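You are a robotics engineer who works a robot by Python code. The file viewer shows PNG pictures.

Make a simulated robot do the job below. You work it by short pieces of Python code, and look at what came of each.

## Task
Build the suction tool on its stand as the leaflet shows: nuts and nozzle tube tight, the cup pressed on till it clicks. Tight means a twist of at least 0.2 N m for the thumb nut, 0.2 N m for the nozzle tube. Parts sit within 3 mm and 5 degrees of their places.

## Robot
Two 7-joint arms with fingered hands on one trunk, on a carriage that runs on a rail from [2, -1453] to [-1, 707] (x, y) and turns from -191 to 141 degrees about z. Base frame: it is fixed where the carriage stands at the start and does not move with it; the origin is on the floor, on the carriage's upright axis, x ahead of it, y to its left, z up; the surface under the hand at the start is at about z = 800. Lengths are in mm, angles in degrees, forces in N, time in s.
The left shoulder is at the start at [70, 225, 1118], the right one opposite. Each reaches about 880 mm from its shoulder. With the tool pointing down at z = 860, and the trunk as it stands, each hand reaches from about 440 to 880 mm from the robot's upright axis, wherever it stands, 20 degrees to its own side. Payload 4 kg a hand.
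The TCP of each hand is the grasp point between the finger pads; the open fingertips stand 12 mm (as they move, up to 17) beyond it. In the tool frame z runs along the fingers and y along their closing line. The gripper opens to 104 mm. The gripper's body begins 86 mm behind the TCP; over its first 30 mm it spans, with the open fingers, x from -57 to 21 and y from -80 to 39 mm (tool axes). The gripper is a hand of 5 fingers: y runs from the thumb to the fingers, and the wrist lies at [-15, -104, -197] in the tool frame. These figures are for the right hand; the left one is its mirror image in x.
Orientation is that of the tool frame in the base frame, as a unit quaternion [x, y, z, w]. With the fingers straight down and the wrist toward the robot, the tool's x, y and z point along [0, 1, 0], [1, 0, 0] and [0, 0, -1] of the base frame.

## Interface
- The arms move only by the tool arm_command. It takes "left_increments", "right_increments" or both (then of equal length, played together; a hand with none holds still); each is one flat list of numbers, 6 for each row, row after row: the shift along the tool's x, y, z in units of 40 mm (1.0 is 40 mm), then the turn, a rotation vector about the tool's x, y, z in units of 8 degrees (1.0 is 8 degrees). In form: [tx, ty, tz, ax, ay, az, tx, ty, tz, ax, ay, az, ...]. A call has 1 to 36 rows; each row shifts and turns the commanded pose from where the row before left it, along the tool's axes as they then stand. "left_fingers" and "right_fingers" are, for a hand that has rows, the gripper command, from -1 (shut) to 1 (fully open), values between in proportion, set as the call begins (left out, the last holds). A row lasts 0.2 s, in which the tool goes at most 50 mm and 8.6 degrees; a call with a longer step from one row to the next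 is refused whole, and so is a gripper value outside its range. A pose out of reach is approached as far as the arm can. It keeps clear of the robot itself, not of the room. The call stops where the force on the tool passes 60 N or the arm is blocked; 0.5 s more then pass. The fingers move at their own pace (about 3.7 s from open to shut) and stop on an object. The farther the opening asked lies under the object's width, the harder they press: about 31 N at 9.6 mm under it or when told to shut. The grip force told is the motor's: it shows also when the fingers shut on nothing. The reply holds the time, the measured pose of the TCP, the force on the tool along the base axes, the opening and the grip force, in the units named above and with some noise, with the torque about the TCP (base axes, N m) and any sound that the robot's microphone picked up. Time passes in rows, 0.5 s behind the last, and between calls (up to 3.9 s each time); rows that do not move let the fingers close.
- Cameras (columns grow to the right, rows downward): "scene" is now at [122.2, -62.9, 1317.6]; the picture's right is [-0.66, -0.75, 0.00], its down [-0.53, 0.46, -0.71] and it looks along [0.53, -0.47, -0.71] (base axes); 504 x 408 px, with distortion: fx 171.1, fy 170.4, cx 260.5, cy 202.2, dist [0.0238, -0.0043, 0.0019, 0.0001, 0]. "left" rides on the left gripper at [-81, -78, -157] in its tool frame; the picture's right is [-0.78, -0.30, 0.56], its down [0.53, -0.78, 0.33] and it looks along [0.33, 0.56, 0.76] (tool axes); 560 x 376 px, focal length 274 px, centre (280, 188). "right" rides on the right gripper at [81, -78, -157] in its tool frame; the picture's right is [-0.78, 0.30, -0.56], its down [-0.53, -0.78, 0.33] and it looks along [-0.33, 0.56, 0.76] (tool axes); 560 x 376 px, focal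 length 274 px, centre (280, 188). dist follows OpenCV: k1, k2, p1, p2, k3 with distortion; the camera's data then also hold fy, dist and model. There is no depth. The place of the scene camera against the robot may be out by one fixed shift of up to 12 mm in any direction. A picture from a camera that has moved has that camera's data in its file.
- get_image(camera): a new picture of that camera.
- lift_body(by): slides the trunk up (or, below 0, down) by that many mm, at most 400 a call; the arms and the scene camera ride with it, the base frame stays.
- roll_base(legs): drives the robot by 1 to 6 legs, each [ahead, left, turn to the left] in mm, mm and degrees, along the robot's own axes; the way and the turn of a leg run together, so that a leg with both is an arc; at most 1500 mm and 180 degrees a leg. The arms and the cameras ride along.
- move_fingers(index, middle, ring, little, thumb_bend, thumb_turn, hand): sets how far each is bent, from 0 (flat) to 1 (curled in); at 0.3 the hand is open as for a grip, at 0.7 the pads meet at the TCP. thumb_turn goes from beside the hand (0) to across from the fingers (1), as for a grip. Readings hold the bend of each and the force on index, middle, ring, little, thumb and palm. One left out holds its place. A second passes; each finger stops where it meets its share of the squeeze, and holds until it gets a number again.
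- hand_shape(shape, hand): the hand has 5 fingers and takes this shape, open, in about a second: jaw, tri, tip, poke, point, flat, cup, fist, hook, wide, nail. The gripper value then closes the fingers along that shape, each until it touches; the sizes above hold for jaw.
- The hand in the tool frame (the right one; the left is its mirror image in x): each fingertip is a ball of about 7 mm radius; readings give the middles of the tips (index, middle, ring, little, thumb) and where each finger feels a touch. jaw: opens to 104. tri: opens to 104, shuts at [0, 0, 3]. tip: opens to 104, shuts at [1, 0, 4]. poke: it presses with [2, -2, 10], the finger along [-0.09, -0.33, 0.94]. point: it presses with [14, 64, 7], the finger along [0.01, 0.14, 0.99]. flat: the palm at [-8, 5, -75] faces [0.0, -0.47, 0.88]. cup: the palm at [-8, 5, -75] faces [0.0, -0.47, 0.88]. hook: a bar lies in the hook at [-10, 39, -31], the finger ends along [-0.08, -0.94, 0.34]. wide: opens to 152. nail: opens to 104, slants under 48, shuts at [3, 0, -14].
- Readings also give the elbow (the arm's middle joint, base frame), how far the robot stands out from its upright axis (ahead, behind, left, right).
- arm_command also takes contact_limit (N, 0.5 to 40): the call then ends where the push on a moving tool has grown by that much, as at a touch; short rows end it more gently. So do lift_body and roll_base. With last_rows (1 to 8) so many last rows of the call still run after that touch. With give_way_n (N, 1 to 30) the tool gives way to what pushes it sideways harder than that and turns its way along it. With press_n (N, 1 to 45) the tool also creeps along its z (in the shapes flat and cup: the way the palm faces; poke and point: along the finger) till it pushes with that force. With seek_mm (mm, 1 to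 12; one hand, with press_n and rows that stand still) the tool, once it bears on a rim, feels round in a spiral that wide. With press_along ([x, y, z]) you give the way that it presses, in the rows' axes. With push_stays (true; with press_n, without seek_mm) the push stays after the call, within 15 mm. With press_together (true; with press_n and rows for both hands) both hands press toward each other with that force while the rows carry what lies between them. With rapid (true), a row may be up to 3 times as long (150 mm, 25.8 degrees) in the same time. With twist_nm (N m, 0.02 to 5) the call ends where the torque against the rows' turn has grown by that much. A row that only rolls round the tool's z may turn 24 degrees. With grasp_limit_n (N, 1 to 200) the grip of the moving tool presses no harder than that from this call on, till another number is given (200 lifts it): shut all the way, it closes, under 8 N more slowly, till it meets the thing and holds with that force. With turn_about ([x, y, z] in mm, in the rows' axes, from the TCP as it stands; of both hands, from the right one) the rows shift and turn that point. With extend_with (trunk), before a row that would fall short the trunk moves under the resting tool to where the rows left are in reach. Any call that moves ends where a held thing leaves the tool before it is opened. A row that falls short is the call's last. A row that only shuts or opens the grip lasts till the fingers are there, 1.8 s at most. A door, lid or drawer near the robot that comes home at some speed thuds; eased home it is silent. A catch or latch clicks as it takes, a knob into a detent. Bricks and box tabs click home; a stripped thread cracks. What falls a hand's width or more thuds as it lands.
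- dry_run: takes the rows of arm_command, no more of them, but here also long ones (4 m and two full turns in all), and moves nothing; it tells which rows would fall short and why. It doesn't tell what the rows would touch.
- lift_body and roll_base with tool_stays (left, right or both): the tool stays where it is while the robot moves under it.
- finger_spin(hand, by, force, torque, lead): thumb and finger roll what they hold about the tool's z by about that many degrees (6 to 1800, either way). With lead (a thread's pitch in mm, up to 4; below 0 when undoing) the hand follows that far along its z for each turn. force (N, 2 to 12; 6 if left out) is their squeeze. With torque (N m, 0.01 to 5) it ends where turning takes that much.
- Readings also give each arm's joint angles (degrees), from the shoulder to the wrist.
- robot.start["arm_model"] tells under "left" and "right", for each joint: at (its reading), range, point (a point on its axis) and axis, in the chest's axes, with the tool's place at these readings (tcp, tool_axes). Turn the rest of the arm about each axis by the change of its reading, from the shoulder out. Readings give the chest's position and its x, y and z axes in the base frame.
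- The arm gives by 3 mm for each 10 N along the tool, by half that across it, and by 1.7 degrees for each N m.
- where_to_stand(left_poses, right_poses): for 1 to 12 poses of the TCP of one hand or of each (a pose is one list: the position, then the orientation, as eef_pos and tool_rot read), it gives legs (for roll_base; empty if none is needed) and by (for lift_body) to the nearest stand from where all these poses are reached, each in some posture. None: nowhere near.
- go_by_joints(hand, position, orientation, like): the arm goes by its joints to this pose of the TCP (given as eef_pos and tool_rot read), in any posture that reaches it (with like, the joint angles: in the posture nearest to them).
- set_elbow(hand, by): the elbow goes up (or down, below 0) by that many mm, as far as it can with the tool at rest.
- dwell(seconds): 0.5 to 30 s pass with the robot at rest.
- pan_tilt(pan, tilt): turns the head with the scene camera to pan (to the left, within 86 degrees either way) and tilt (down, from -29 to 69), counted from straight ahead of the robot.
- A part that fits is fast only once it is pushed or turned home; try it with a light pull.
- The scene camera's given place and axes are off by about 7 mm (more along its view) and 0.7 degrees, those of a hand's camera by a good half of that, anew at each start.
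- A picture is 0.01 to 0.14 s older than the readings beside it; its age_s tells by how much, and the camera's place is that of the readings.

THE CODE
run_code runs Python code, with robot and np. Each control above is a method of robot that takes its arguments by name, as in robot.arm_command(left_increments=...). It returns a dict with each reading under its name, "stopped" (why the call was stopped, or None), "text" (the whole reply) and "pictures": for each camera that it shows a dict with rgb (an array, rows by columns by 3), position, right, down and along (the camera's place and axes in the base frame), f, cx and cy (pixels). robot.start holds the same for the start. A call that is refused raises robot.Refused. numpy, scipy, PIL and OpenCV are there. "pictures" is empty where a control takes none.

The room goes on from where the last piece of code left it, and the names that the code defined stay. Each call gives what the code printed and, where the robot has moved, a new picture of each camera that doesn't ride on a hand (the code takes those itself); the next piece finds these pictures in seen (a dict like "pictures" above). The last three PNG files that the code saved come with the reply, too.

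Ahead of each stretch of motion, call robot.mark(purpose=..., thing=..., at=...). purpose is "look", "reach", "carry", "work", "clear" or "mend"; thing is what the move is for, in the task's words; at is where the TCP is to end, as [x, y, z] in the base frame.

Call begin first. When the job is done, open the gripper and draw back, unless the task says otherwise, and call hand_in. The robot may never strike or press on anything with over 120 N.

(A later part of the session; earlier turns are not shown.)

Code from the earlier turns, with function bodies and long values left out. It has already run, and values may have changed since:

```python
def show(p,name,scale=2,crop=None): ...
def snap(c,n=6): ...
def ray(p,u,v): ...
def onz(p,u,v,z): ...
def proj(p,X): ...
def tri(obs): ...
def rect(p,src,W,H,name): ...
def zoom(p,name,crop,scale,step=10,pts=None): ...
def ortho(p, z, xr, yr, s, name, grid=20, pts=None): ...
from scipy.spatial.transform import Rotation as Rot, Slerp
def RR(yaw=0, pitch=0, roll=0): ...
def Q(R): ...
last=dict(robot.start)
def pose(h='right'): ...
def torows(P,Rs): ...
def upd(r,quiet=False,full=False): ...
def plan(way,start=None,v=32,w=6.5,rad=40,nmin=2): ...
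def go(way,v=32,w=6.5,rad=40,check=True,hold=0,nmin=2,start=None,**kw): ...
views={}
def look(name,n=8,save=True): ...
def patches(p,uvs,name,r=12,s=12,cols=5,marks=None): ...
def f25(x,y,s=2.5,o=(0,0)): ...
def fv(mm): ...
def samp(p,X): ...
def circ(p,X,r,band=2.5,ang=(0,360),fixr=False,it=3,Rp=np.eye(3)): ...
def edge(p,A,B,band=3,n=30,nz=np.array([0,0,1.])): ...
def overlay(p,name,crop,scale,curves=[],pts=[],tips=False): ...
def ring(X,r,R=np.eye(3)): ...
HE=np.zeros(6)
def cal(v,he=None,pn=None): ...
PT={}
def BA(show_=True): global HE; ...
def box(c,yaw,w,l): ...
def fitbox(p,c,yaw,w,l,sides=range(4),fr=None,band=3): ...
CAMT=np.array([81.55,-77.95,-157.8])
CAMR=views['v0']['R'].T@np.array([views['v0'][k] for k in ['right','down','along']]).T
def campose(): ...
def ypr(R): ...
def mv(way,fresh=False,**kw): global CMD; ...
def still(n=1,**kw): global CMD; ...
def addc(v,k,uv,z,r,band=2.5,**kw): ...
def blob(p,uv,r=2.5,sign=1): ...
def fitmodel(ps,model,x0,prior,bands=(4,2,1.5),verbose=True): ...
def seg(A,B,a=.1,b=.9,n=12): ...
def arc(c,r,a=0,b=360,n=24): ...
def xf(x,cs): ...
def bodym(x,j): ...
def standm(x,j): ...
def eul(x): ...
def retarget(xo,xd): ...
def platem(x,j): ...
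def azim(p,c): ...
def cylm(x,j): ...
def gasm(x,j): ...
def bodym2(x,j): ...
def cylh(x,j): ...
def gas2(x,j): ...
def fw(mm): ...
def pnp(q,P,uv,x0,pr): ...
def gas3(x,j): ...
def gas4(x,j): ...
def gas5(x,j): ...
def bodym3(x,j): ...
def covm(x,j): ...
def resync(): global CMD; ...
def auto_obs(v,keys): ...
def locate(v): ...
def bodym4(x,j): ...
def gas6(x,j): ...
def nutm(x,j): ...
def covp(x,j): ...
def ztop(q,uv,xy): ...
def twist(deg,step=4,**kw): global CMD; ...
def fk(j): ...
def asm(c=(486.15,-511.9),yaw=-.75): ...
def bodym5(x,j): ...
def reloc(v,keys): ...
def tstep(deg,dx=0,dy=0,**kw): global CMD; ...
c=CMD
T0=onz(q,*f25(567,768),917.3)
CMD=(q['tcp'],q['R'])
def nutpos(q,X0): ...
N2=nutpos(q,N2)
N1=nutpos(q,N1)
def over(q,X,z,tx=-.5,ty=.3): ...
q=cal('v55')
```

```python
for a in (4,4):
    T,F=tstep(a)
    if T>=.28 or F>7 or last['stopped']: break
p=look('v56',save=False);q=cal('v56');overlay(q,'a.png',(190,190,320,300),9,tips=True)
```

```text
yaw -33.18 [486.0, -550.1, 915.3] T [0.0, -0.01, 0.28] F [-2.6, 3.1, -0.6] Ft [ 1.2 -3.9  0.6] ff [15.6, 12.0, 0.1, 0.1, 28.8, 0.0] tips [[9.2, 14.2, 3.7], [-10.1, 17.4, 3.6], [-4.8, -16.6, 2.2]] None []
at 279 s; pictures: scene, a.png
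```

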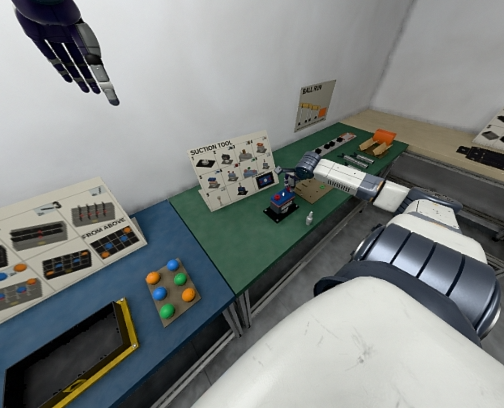

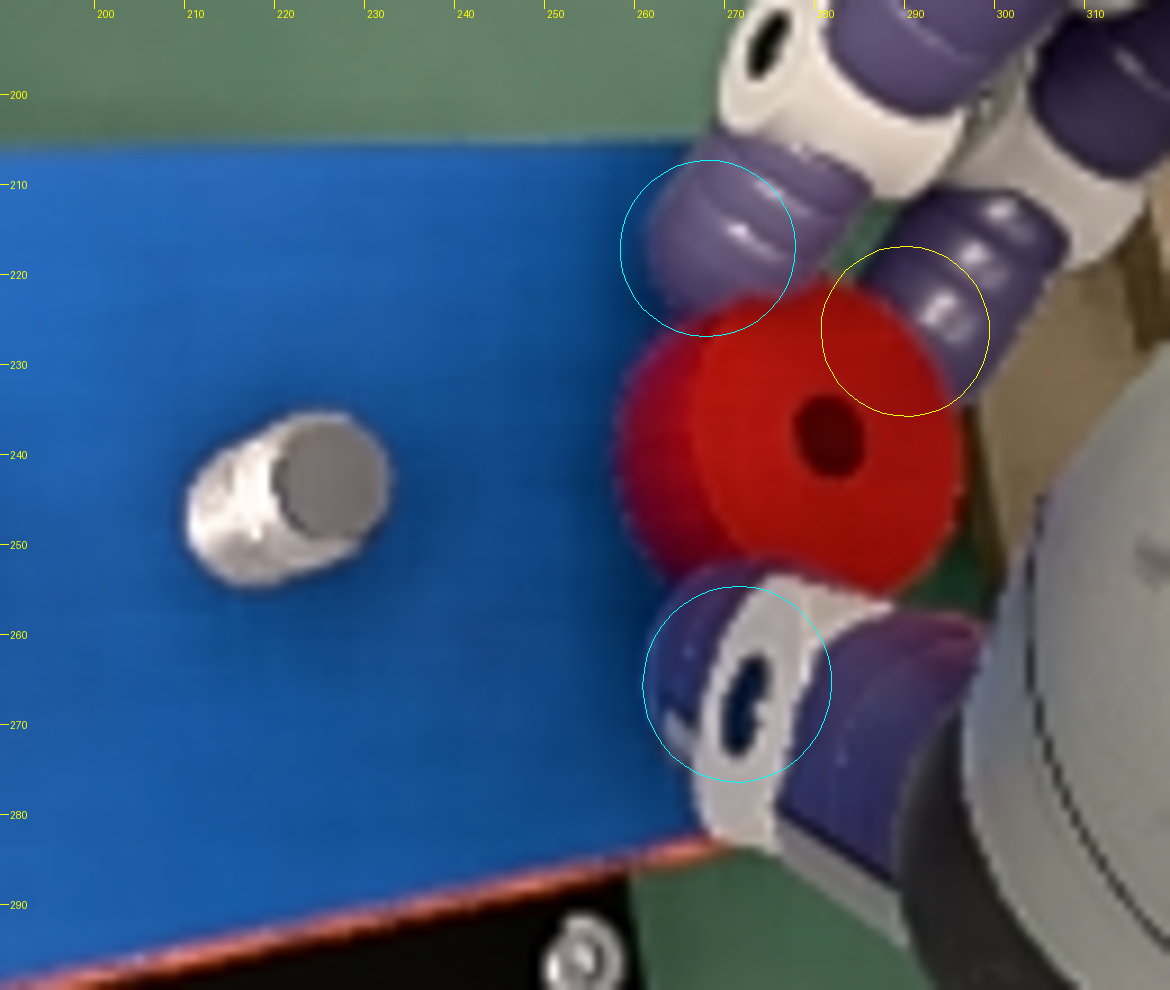

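```python
robot.mark(purpose='clear',thing='second thumb nut',at=[486,-551,940])
still(1,right_fingers=fv(38))
resync()
robot.mark(purpose='reach',thing='first thumb nut',at=[486,-471,915])
mv([([486,-551,942],RR(-32)),([486.7,-471,942],RR(-12)),([486.7,-471,931],RR(-10))],v=18,rad=12)
p=look('v57',save=False);q=reloc('v57',['l1','l2','l3','s1','s3']);print(q['tcp'],CMD[0])
N1=nutpos(q,[486.7,-470.9])
overlay(q,'a.png',(120,160,350,320),6,[ring(N1,3.1),ring(N1,12.7)],tips=True)
```

```text
time_s: 281.0 | eef_pos: [487.1, -550.2, 915.0] | ft_force: [0.0, 0.1, -0.1] | mean force: [-0.59, 1.16, 0.18] | wrist_torque: [-0.02, -0.01, 0.01] | opening: 37.6 | grip_force: 0.0 | bend: [0.56, 0.55, 0.96, 0.98, 0.56, 1.0] | finger forces: [0.1, 0.1, 0.0, 0.1, 0.1, 0.0] | fingertips: [[8.7, 25.2, 3.6], [-9.1, 26.1, 3.4], [-24.5, -7.1, -57.4], [-37.1, -6.8, -64.1], [-1.1, -26.9, 3.1]] | joint angles: [-8.8, 69.7, 4.3, 102.3, 41.9, -63.4, 50.0] | right joints allow a turn about the tool's z of: [70.0, -190.0] | yaw,pitch,roll [-33.18   0.05   0.1 ] | stopped None
time_s: 283.2 | eef_pos: [487.4, -473.4, 931.4] | ft_force: [0.3, -0.3, 0.7] | wrist_torque: [-0.02, 0.02, 0.0] | opening: 37.6 | grip_force: 0.1 | bend: [0.56, 0.55, 0.95, 0.96, 0.56, 1.0] | finger forces: [0.0, 0.0, 0.0, 0.0, 0.0, 0.0] | fingertips: [[8.7, 25.2, 3.6], [-9.1, 26.1, 3.4], [-24.8, -7.3, -55.2], [-36.1, -8.0, -62.7], [-1.1, -26.9, 3.1]] | joint angles: [-9.2, 72.4, 3.0, 109.9, 51.4, -58.3, 34.7] | right joints allow a turn about the tool's z of: [140.0, -190.0] | yaw,pitch,roll [-10.87  -0.07  -0.09] | stopped None
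   rows 9 err [ 0.7 -2.4  0.4]
locate [ 0.33 -1.29 -0.3  -0.02  0.02 -0.01] 0.18
locate [ 0.33 -1.29 -0.31 -0.02  0.02 -0.01] 0.18
[ 487.7328918  -474.69266112  931.09357288] [ 486.7 -471.   931. ]
nut [ 486.5 -471.7  917.7] tool [ 2.8 -1.7 13.4]
at 283 s; pictures: scene, a.png
```

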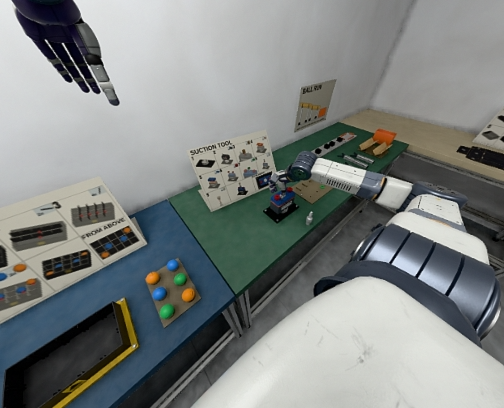

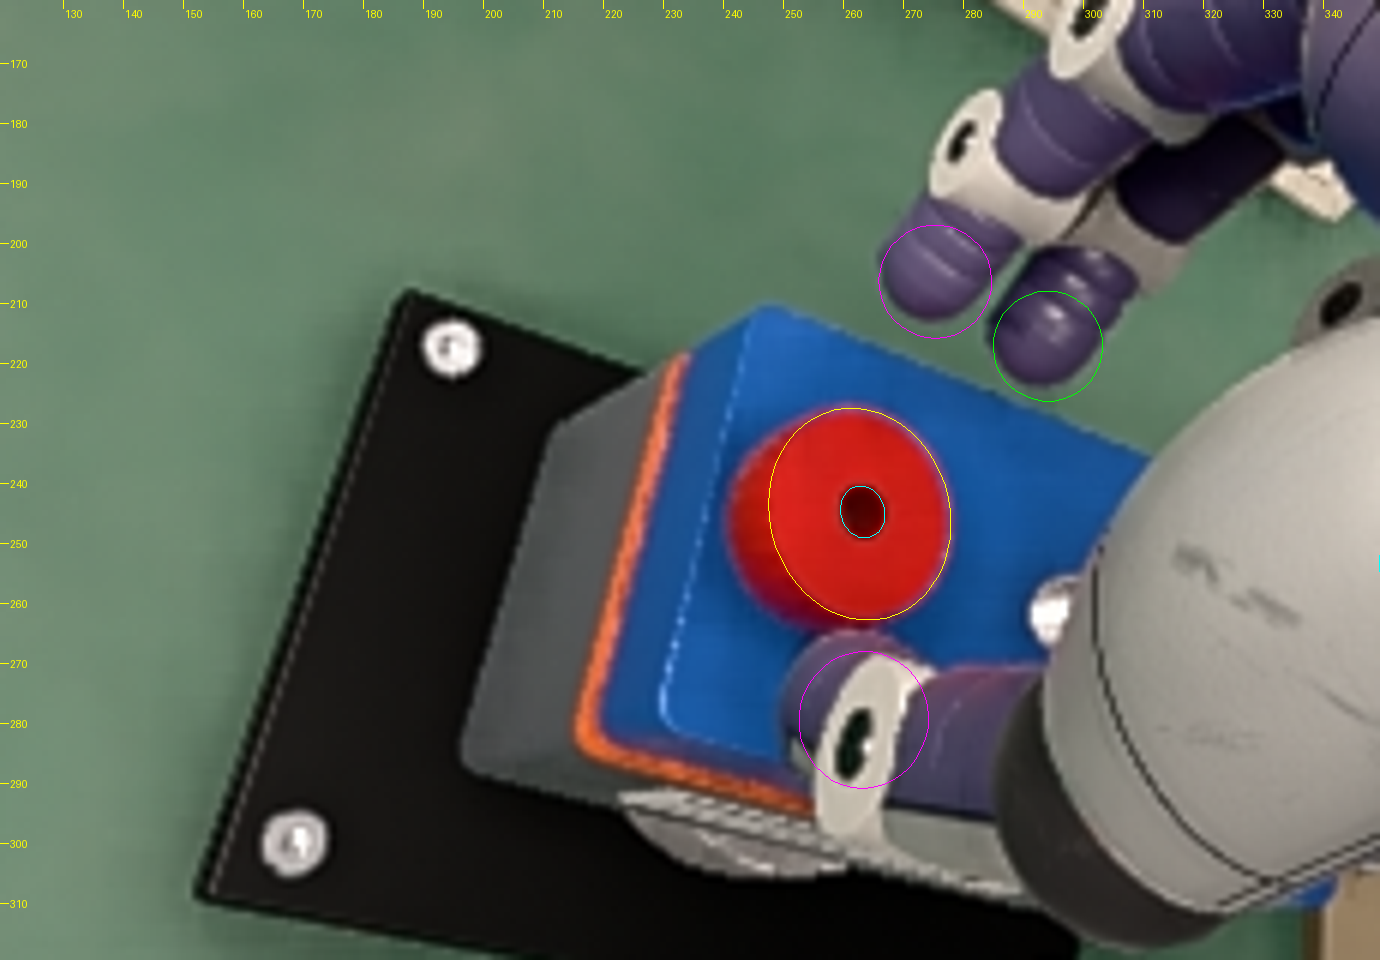

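```python
_cal=cal
def cal(v,he=None,pn=None):
    q=_cal(v,he,pn);h=HE if he is None else he
    C=np.array([q[k] for k in ['right','down','along']]).T
    R=Rot.from_matrix(C@np.linalg.inv(Rot.from_rotvec(h[3:],degrees=True).as_matrix()@CAMR)).as_matrix()
    q['R']=R;q['tcp']=q['position']-R@(CAMT+h[:3]);return q
print(np.mean([views[v]['R'].T@(views[v]['position']-views[v]['tcp']) for v in views],0),np.std([views[v]['R'].T@(views[v]['position']-views[v]['tcp']) for v in views],0))
nutpos(cal('v54'),N2)
q=cal('v57');N1=nutpos(q,N1)
robot.mark(purpose='work',thing='first thumb nut',at=[486,-471,915])
mv([over(q,N1,914.8,tx=0,ty=0)],v=6,right_fingers=fv(32))
still(1,right_fingers=fv(8))
for a in (10,4,4):
    T,F=tstep(a)
    if T>=.27 or F>7 or last['stopped']: break
p=look('v58',save=False);q=cal('v58');overlay(q,'a.png',(190,190,320,300),9,tips=True)
```

```text
[  81.27534685  -78.10574329 -158.61435655] [0.89666326 0.72865352 0.95378076]
nut [ 486.1 -553.   917.7] tool [ 1.7 -2.  15.2]
nut [ 486.5 -471.7  917.7] tool [ 2.  -2.1 14.5]
time_s: 284.5 | eef_pos: [485.7, -469.4, 914.1] | ft_force: [-0.7, -0.2, 0.2] | wrist_torque: [0.0, 0.01, -0.01] | opening: 32.1 | grip_force: 0.0 | bend: [0.57, 0.57, 0.95, 0.96, 0.57, 1.0] | finger forces: [0.0, 0.0, 0.1, 0.0, 0.0, 0.1] | fingertips: [[7.5, 23.8, 4.3], [-9.1, 23.7, 3.9], [-25.1, -8.1, -54.4], [-36.1, -8.3, -61.5], [0.2, -23.2, 2.7]] | joint angles: [-9.1, 70.6, 1.2, 109.5, 48.9, -57.2, 35.1] | right joints allow a turn about the tool's z of: [140.0, -190.0] | yaw,pitch,roll [-11.03  -0.07  -0.09] | stopped None
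   rows 5 err [ 0.7 -0.7  0.5]
time_s: 285.6 | eef_pos: [486.5, -469.3, 912.6] | ft_force: [-2.3, 1.3, -0.3] | mean force: [-0.43, 0.2, -0.1] | wrist_torque: [0.0, -0.05, 0.0] | opening: 15.7 | grip_force: 20.1 | bend: [0.65, 0.64, 0.98, 0.99, 0.63, 1.0] | finger forces: [8.3, 9.8, 0.0, 0.0, 19.0, 0.0] | fingertips: [[9.6, 13.3, 4.4], [-10.5, 16.4, 4.0], [-25.1, -6.6, -60.2], [-36.1, -6.3, -65.9], [0.1, -17.4, 2.8]] | touch: [[6.5, 9.2, 4.5], [-7.1, 12.5, 3.8], -, -, [0.6, -12.1, 2.6]] | joint angles: [-9.1, 70.5, 1.2, 109.5, 48.9, -57.2, 35.2] | right joints allow a turn about the tool's z of: [140.0, -190.0] | yaw,pitch,roll [-10.87  -0.07  -0.09] | stopped None
yaw -20.68 [486.4, -469.1, 913.0] T [-0.03, -0.02, 0.08] F [0.4, 2.6, 0.5] Ft [ 2.6 -0.5 -0.5] ff [9.4, 9.8, 0.0, 0.0, 19.2, 0.1] tips [[9.9, 12.7, 3.4], [-8.9, 15.2, 3.7], [-1.7, -18.1, 3.0]] None []
yaw -24.5 [486.0, -468.7, 914.6] T [-0.02, -0.04, 0.11] F [1.2, 1.4, 0.0] Ft [1.8 0.5 0. ] ff [11.0, 12.1, 0.1, 0.0, 21.3, 0.1] tips [[8.9, 12.8, 3.9], [-8.7, 16.6, 3.9], [-2.4, -16.2, 2.7]] None []
yaw -28.5 [486.0, -469.2, 915.1] T [0.05, -0.04, 0.19] F [1.2, 1.5, 0.9] Ft [ 1.9  0.3 -0.9] ff [11.7, 10.2, 0.1, 0.0, 19.2, 0.1] tips [[8.9, 12.8, 3.9], [-9.7, 16.0, 4.0], [-2.6, -17.1, 3.4]] None []
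at 288 s; pictures: scene, a.png
```

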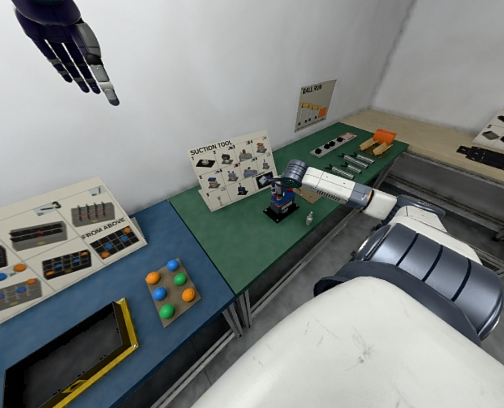

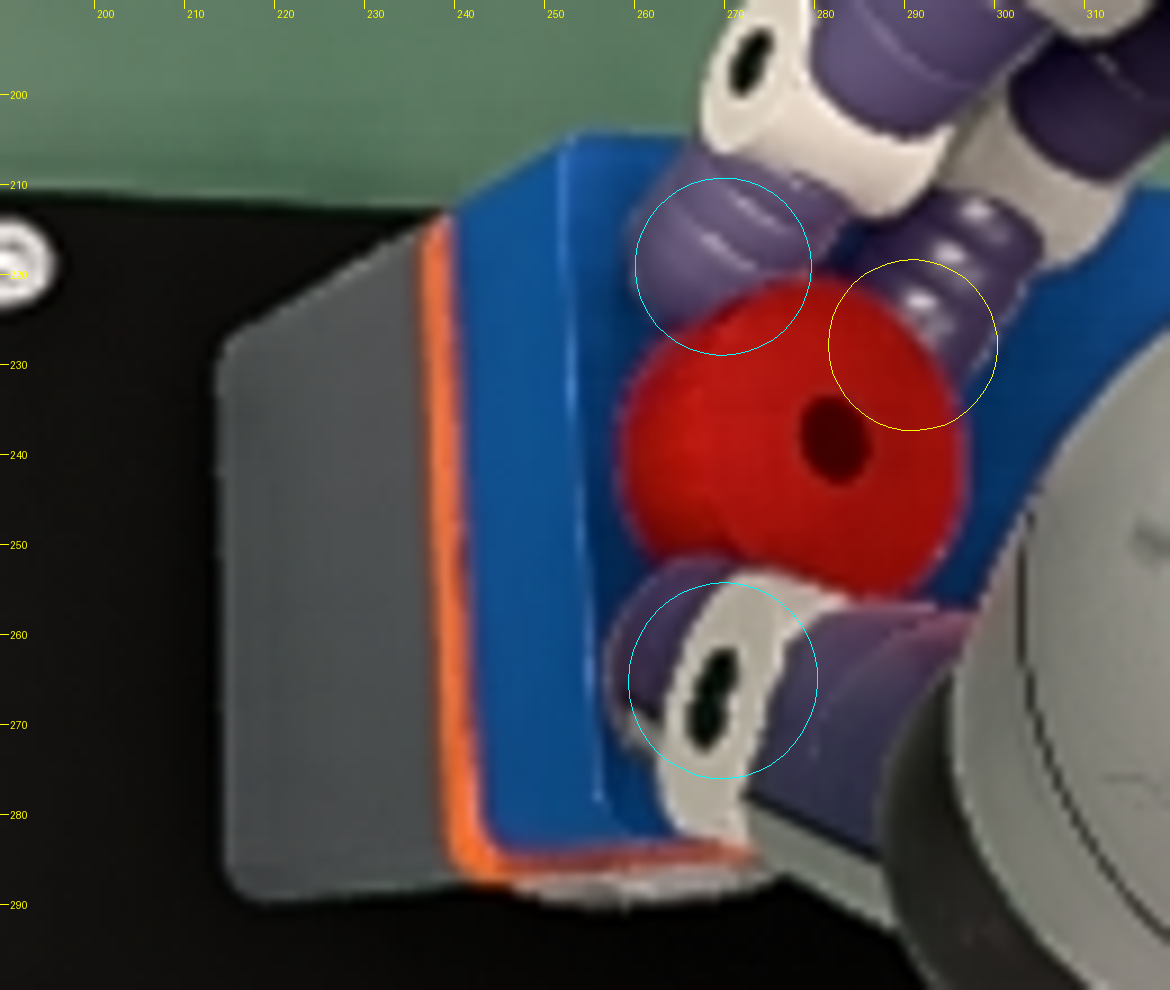

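```python
still(1,right_fingers=fv(32))
tstep(-18,-1.2,0)
still(1,right_fingers=fv(8),grasp_limit_n=31)
if last['right_grip_force']>27:
    for a in (11,4,4):
        T,F=tstep(a)
        if T>=.27 or F>7 or last['stopped']: break
p=look('v59',save=False);q=cal('v59');overlay(q,'a.png',(190,190,320,300),9,tips=True)
```

```text
time_s: 289.4 | eef_pos: [486.3, -469.9, 914.0] | ft_force: [0.1, -0.7, -0.7] | mean force: [0.74, 0.84, -0.55] | wrist_torque: [0.0, -0.01, 0.05] | opening: 32.6 | grip_force: 0.1 | bend: [0.58, 0.57, 0.96, 0.97, 0.57, 1.0] | finger forces: [0.1, 0.0, 0.0, 0.0, 0.1, 0.1] | fingertips: [[8.5, 23.1, 4.8], [-9.1, 22.3, 4.1], [-24.9, -5.8, -56.8], [-35.9, -8.2, -63.0], [-0.7, -25.0, 2.8]] | joint angles: [-2.3, 64.9, -2.8, 112.4, 35.7, -71.7, 53.7] | right joints allow a turn about the tool's z of: [120.0, -210.0] | yaw,pitch,roll [-28.82  -0.17  -0.3 ] | stopped None
yaw -10.87 [486.3, -470.6, 914.8] T [0.01, 0.04, 0.0] F [-0.4, 1.1, 0.3] Ft [ 1.  -0.6 -0.3] ff [0.1, 0.0, 0.1, 0.0, 0.1, 0.0] tips [[8.5, 23.1, 4.8], [-9.1, 22.3, 4.1], [-0.7, -25.0, 2.8]] None []
time_s: 292.2 | eef_pos: [486.4, -471.1, 914.3] | ft_force: [-0.7, -0.3, 0.3] | mean force: [-1.14, -0.09, -0.08] | wrist_torque: [-0.06, 0.01, -0.06] | opening: 15.7 | grip_force: 28.2 | bend: [0.64, 0.63, 0.99, 1.0, 0.63, 1.0] | finger forces: [13.4, 18.8, 0.1, 0.0, 29.7, 0.0] | fingertips: [[8.1, 15.2, 3.1], [-5.4, 16.4, 4.0], [-25.0, -6.7, -60.9], [-35.2, -7.9, -67.4], [1.3, -16.8, 2.5]] | touch: [[6.6, 10.1, 3.7], [-3.7, 12.1, 4.2], -, -, [0.0, -11.8, 2.9]] | joint angles: [-9.9, 71.3, 1.4, 109.5, 49.1, -56.4, 35.6] | right joints allow a turn about the tool's z of: [140.0, -190.0] | yaw,pitch,roll [-10.96  -0.     0.  ] | stopped None
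yaw -21.6 [486.1, -470.4, 914.9] T [-0.02, -0.03, 0.02] F [-0.7, 0.6, 0.8] Ft [ 0.3 -0.9 -0.8] ff [9.8, 13.8, 0.1, 0.0, 23.4, 0.0] tips [[10.6, 14.6, 2.9], [-7.5, 16.6, 3.8], [-3.2, -15.9, 2.4]] None []
yaw -25.58 [486.3, -470.3, 914.4] T [0.0, -0.06, 0.04] F [-1.5, 0.7, 0.1] Ft [-0.  -1.7 -0.1] ff [10.1, 13.4, 0.1, 0.0, 22.2, 0.0] tips [[10.6, 14.6, 2.9], [-7.0, 15.5, 4.5], [-3.2, -15.9, 2.4]] None []
yaw -29.49 [485.8, -471.0, 914.2] T [-0.02, -0.03, 0.2] F [-0.1, 1.9, 0.4] Ft [ 1.6 -1.  -0.4] ff [13.2, 13.7, 0.0, 0.0, 23.7, 0.1] tips [[8.7, 14.2, 3.5], [-7.0, 15.5, 4.5], [-3.2, -15.9, 2.4]] None []
at 295 s; pictures: scene, a.png
```

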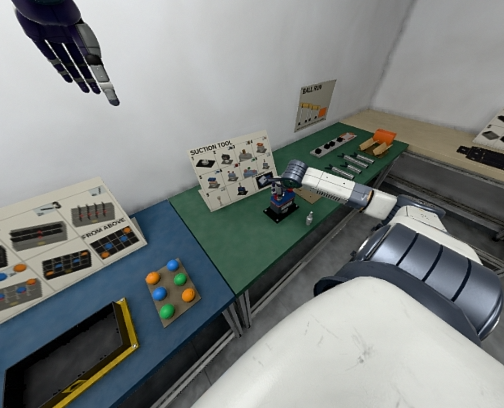

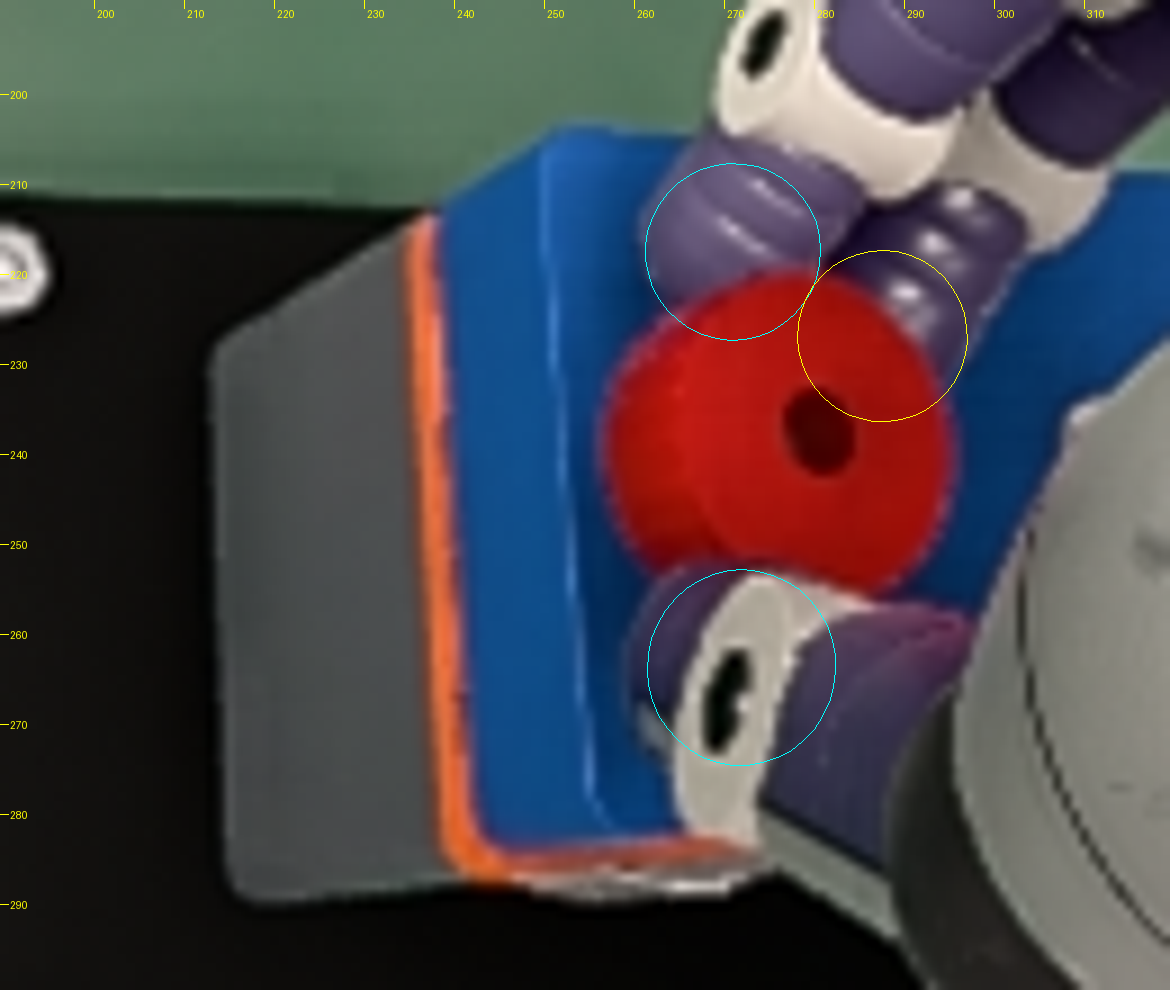

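```python
for a in (3,3):
    T,F=tstep(a);print(last['right_grip_force'])
    if T>=.26 or F>6 or last['stopped']: break
p=look('v60',save=False);q=cal('v60');overlay(q,'a.png',(190,190,320,300),9,tips=True)
```

```text
yaw -32.2 [485.2, -470.3, 913.9] T [-0.01, -0.02, 0.2] F [-0.3, 1.3, -0.8] Ft [ 0.9 -1.   0.8] ff [13.5, 10.5, 0.0, 0.0, 22.8, 0.0] tips [[9.6, 14.5, 2.7], [-11.0, 14.9, 2.8], [-3.2, -15.9, 2.4]] None []
27.3
yaw -35.33 [486.0, -470.7, 913.5] T [-0.02, 0.0, 0.16] F [-0.7, 1.4, -0.2] Ft [ 0.7 -1.4  0.2] ff [13.2, 11.9, 0.1, 0.1, 23.8, 0.1] tips [[10.1, 13.4, 3.5], [-9.6, 15.8, 4.0], [-1.7, -15.0, 2.9]] None []
25.4
at 296 s; pictures: scene, a.png
```

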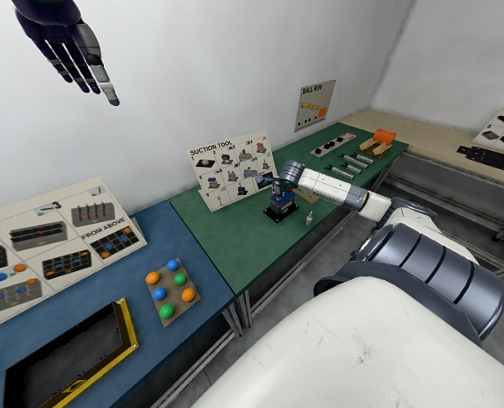

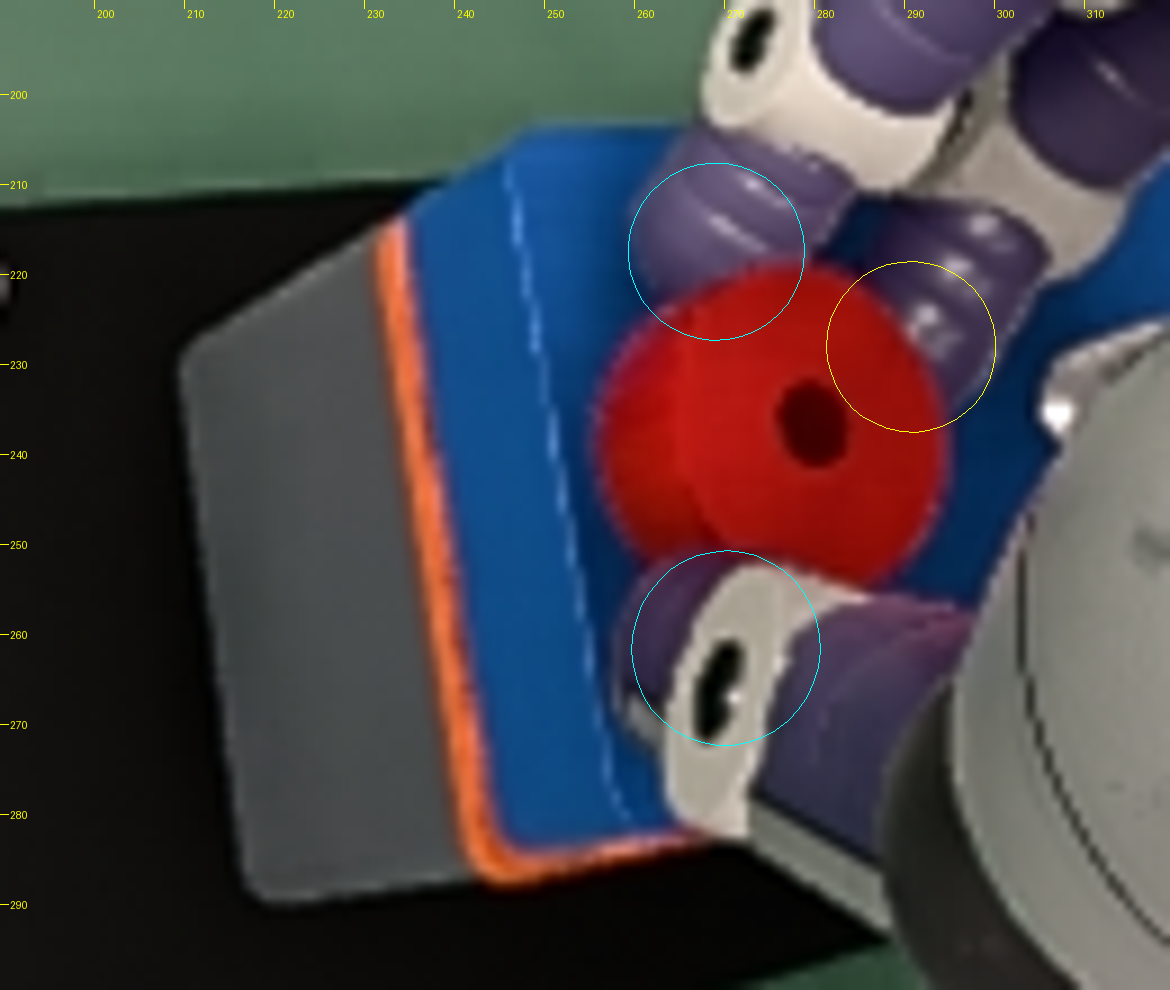

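```python
for a in (7,7,7):
    T,F=tstep(a);Ft=pose()[1].T@last['right_ft_force']
    if T>=.26 or F>5 or Ft[0]<-2 or last['stopped']: break
p=look('v61',save=False);q=cal('v61');overlay(q,'a.png',(190,190,320,300),9,tips=True)
```

```text
yaw -42.2 [486.3, -470.7, 913.5] T [-0.04, -0.05, 0.27] F [-0.4, 0.3, -1.0] Ft [-0.  -0.5  1. ] ff [16.1, 13.0, 0.0, 0.0, 24.0, 0.0] tips [[9.5, 15.3, 3.7], [-8.7, 15.3, 4.4], [-1.7, -15.0, 2.9]] None []
at 297 s; pictures: scene, a.png
```

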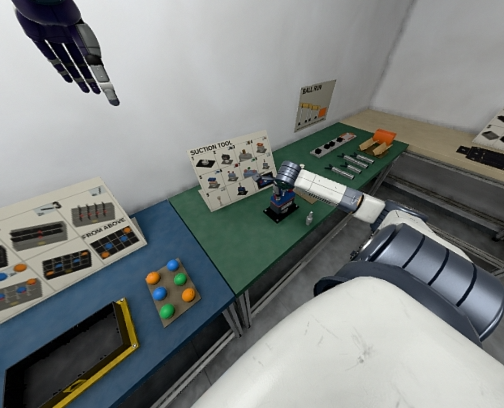

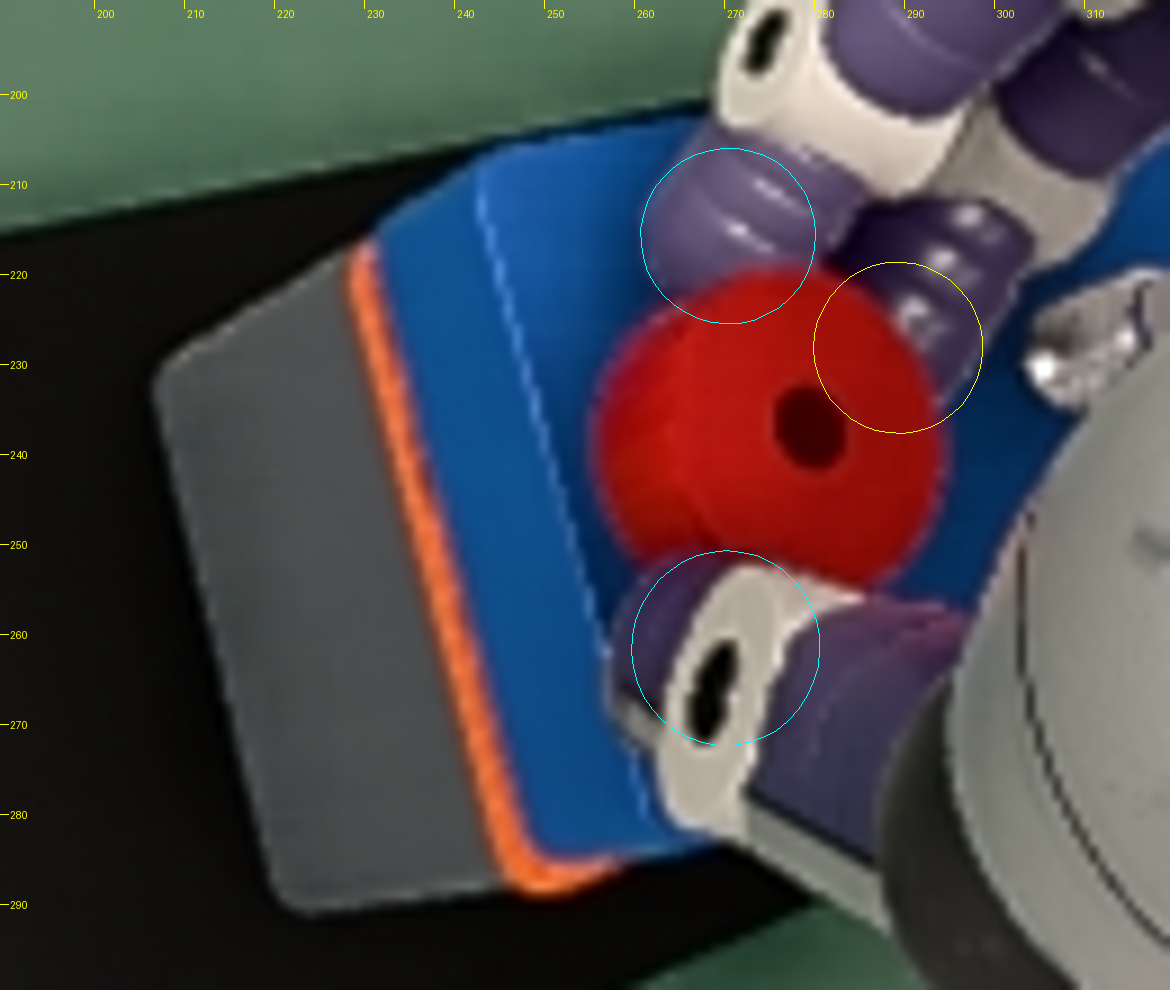

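```python
tstep(2)
overlay(cal('v24'),'a.png',(305,70,355,125),18)
overlay(cal('v0'),'b.png',(340,290,390,335),18)
S4=snap('scene');zoom(S4,'c.png',(270,140,360,230),10)
print(PT['ring'],PT['bd1'])
```

```text
yaw -44.1 [486.5, -470.8, 913.6] T [-0.04, 0.0, 0.27] F [-1.6, 0.6, 0.4] Ft [-0.7 -1.6 -0.4] ff [15.3, 12.2, 0.1, 0.0, 24.7, 0.0] tips [[9.5, 15.3, 3.7], [-8.7, 15.3, 4.4], [-1.7, -15.0, 2.9]] None []
[ 450.15577555 -806.24053488  814.43265966] [ 486.14429757 -666.91263896  812.03745236]
at 297 s; pictures: scene, a.png, b.png, c.png
```

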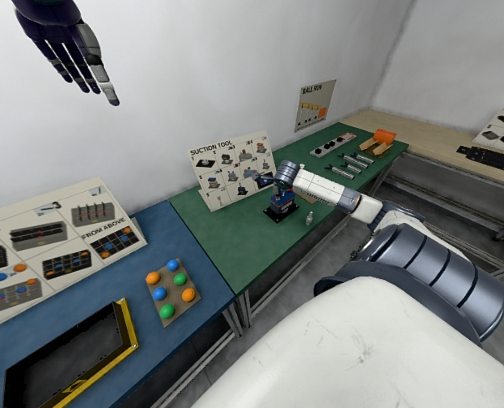

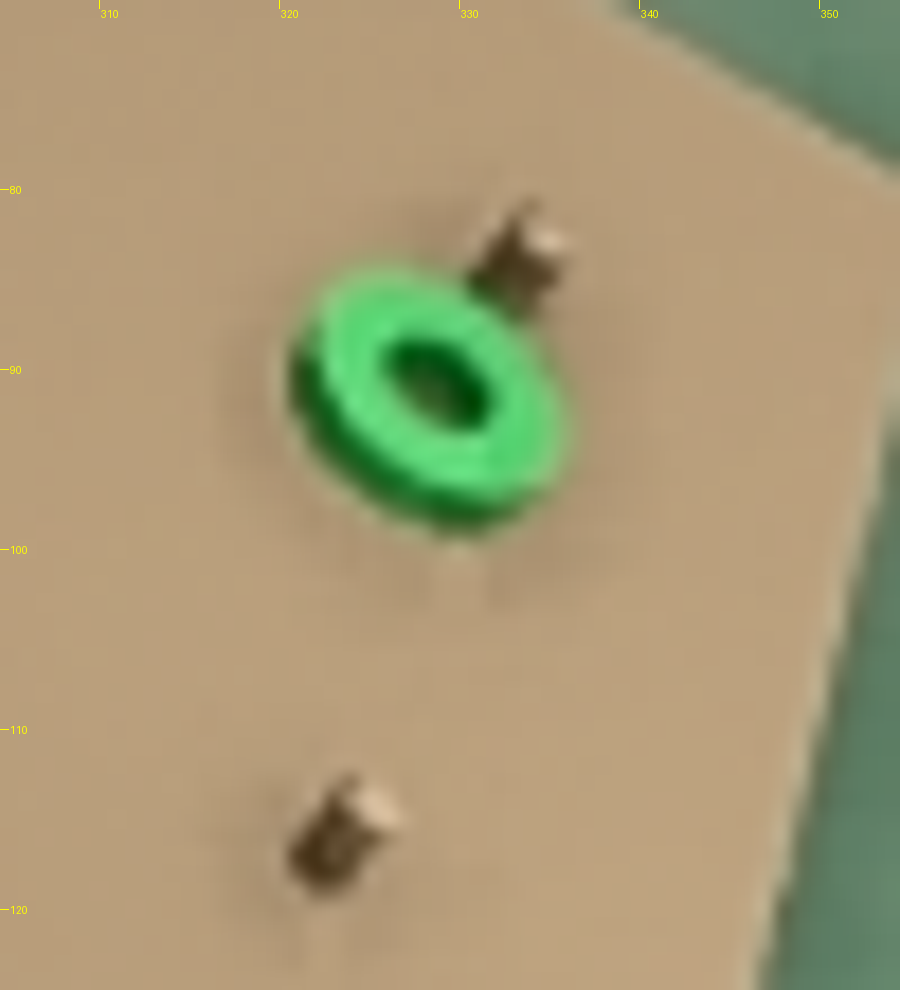

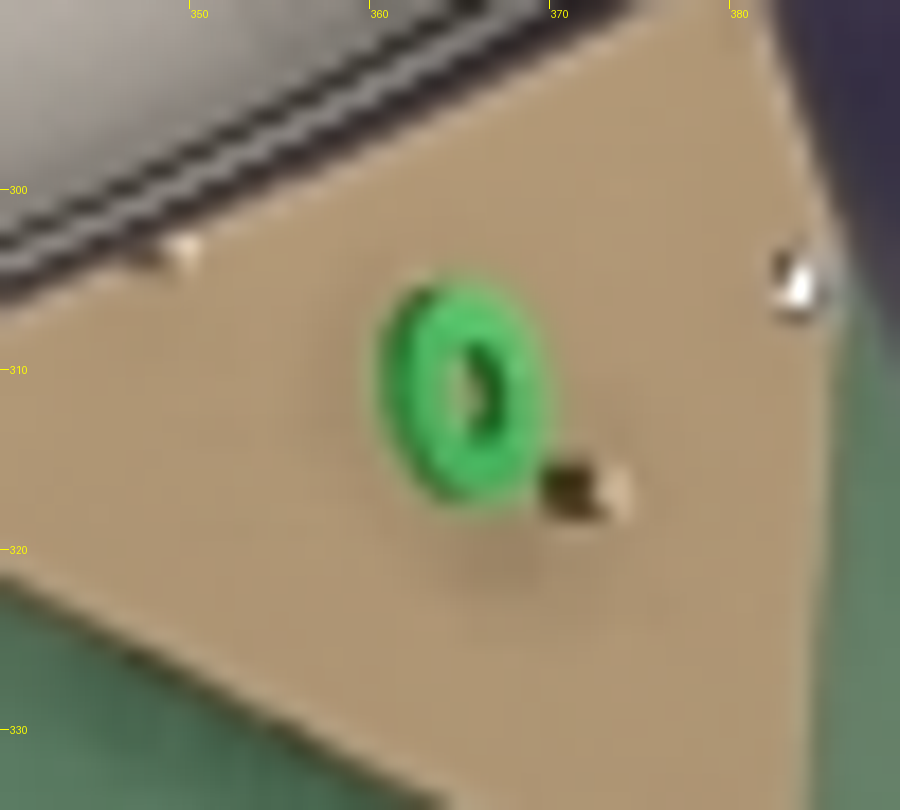

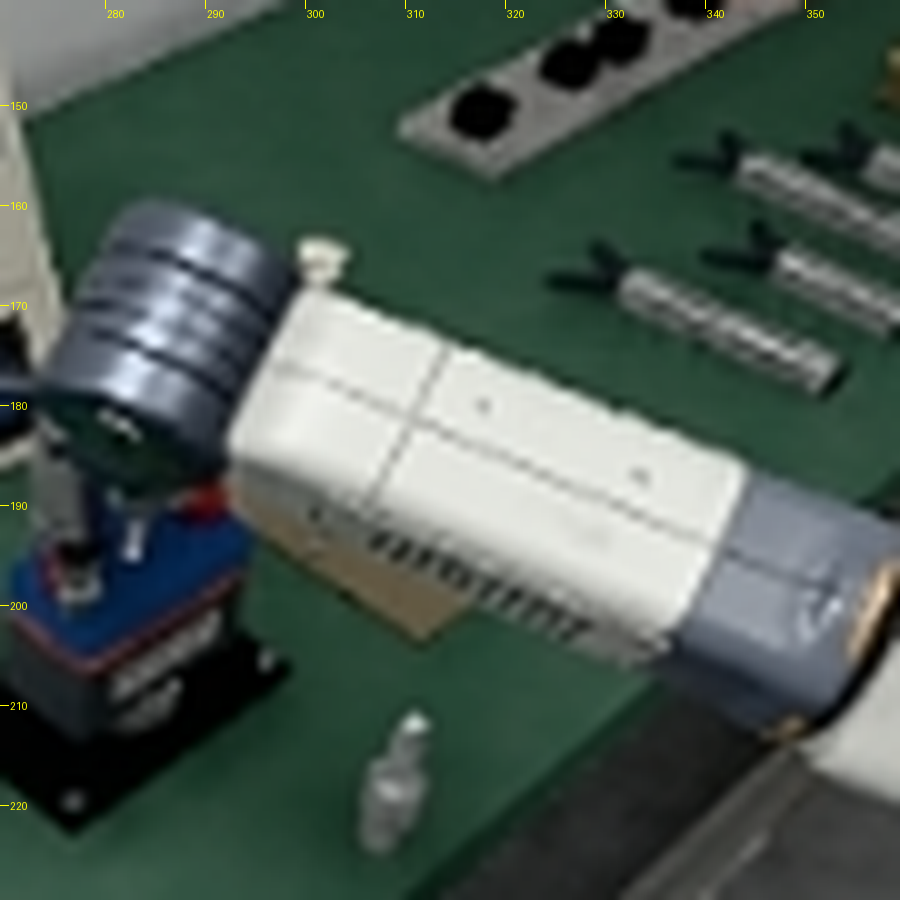

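```python
print(tri([(cal('v24'),334.5,82.5),(cal('v0'),373.5,316.7)]))
robot.mark(purpose='clear',thing='first thumb nut',at=[486,-471,950])
still(1,right_fingers=fv(38))
resync()
for yw in (-30,-40):
    print(robot.dry_run(right_increments=plan([([486,-471,955],RR(-44)),([452,-790,920],RR(yw)),([450,-806,805],RR(yw))]))['text'])
```

```text
(array([ 446.3, -828.3,  816.7]), [0.1, 0.1])
time_s: 298.7 | eef_pos: [487.1, -471.3, 915.0] | ft_force: [0.2, 0.6, -0.6] | mean force: [-0.42, 0.23, -0.6] | wrist_torque: [0.0, 0.0, 0.05] | opening: 39.3 | grip_force: 0.0 | bend: [0.56, 0.55, 0.96, 0.96, 0.54, 1.0] | finger forces: [0.0, 0.0, 0.0, 0.0, 0.0, 0.0] | fingertips: [[9.9, 25.7, 4.2], [-8.2, 26.9, 4.2], [-25.3, -6.8, -55.9], [-37.8, -8.5, -61.9], [-0.3, -27.4, 3.3]] | joint angles: [4.8, 59.7, -7.2, 112.4, 27.3, -85.0, 66.3] | right joints allow a turn about the tool's z of: [40.0, -220.0] | yaw,pitch,roll [-44.72  -0.19  -0.17] | stopped None
every row is in reach
right fingertips at the last pose, as now bent (base frame): [[476.0, -811.0, 800.0], [468.0, -826.0, 800.0], [430.0, -824.0, 860.0], [423.0, -834.0, 866.0], [425.0, -792.0, 801.0]]
every row is in reach
right fingertips at the last pose, as now bent (base frame): [[475.0, -816.0, 800.0], [465.0, -829.0, 800.0], [428.0, -820.0, 860.0], [419.0, -829.0, 866.0], [428.0, -788.0, 801.0]]
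at 299 s; pictures: scene
```

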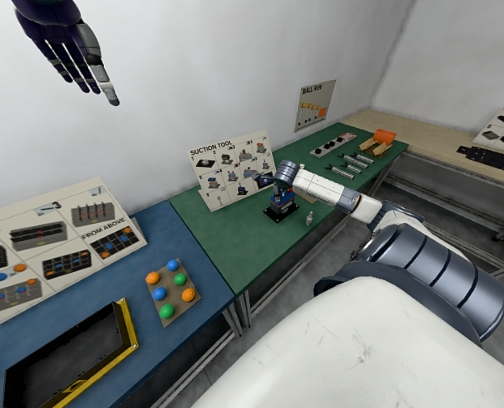

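```python
robot.mark(purpose='reach',thing='green seal ring',at=[450,-806,812])
mv([([486,-471,958],RR(-44)),([455,-740,935],RR(-32)),([450,-806,850],RR(-30))],v=34,rad=30)
upd(robot.hand_shape(shape='nail',hand='right'))
p=look('v62')
```

```text
time_s: 302.2 | eef_pos: [448.1, -805.5, 848.6] | ft_force: [-0.7, -1.2, 0.3] | wrist_torque: [0.03, -0.02, 0.02] | opening: 39.3 | grip_force: 0.0 | bend: [0.56, 0.55, 0.95, 0.96, 0.54, 1.0] | finger forces: [0.0, 0.1, 0.0, 0.0, 0.1, 0.0] | fingertips: [[9.9, 25.7, 4.2], [-8.2, 26.9, 4.2], [-25.5, -6.8, -55.1], [-37.8, -8.5, -61.9], [-0.3, -27.4, 3.3]] | joint angles: [20.7, 62.1, 1.3, 36.3, 69.2, -47.4, -22.2] | right joints allow a turn about the tool's z of: [80.0, -10.0] | yaw,pitch,roll [-30.15  -0.04   0.16] | stopped None
   rows 15 err [-1.9  0.5 -1.4]
time_s: 303.1 | eef_pos: [448.2, -805.8, 849.1] | ft_force: [0.1, -0.5, -0.7] | wrist_torque: [-0.03, -0.04, -0.01] | opening: 97.1 | grip_force: 0.0 | bend: [0.31, 0.92, 0.95, 0.96, 0.3, 0.97] | finger forces: [0.0, 0.0, 0.0, 0.1, 0.0, 0.0] | fingertips: [[0.5, 58.1, 1.8], [-8.4, -3.4, -46.1], [-25.5, -6.8, -55.1], [-37.8, -8.5, -61.9], [-0.3, -59.0, 2.2]] | joint angles: [20.6, 62.2, 1.3, 36.5, 69.1, -47.3, -22.0] | yaw,pitch,roll [-30.16   0.06   0.1 ] | stopped None
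at 303 s; pictures: scene, v.png
```

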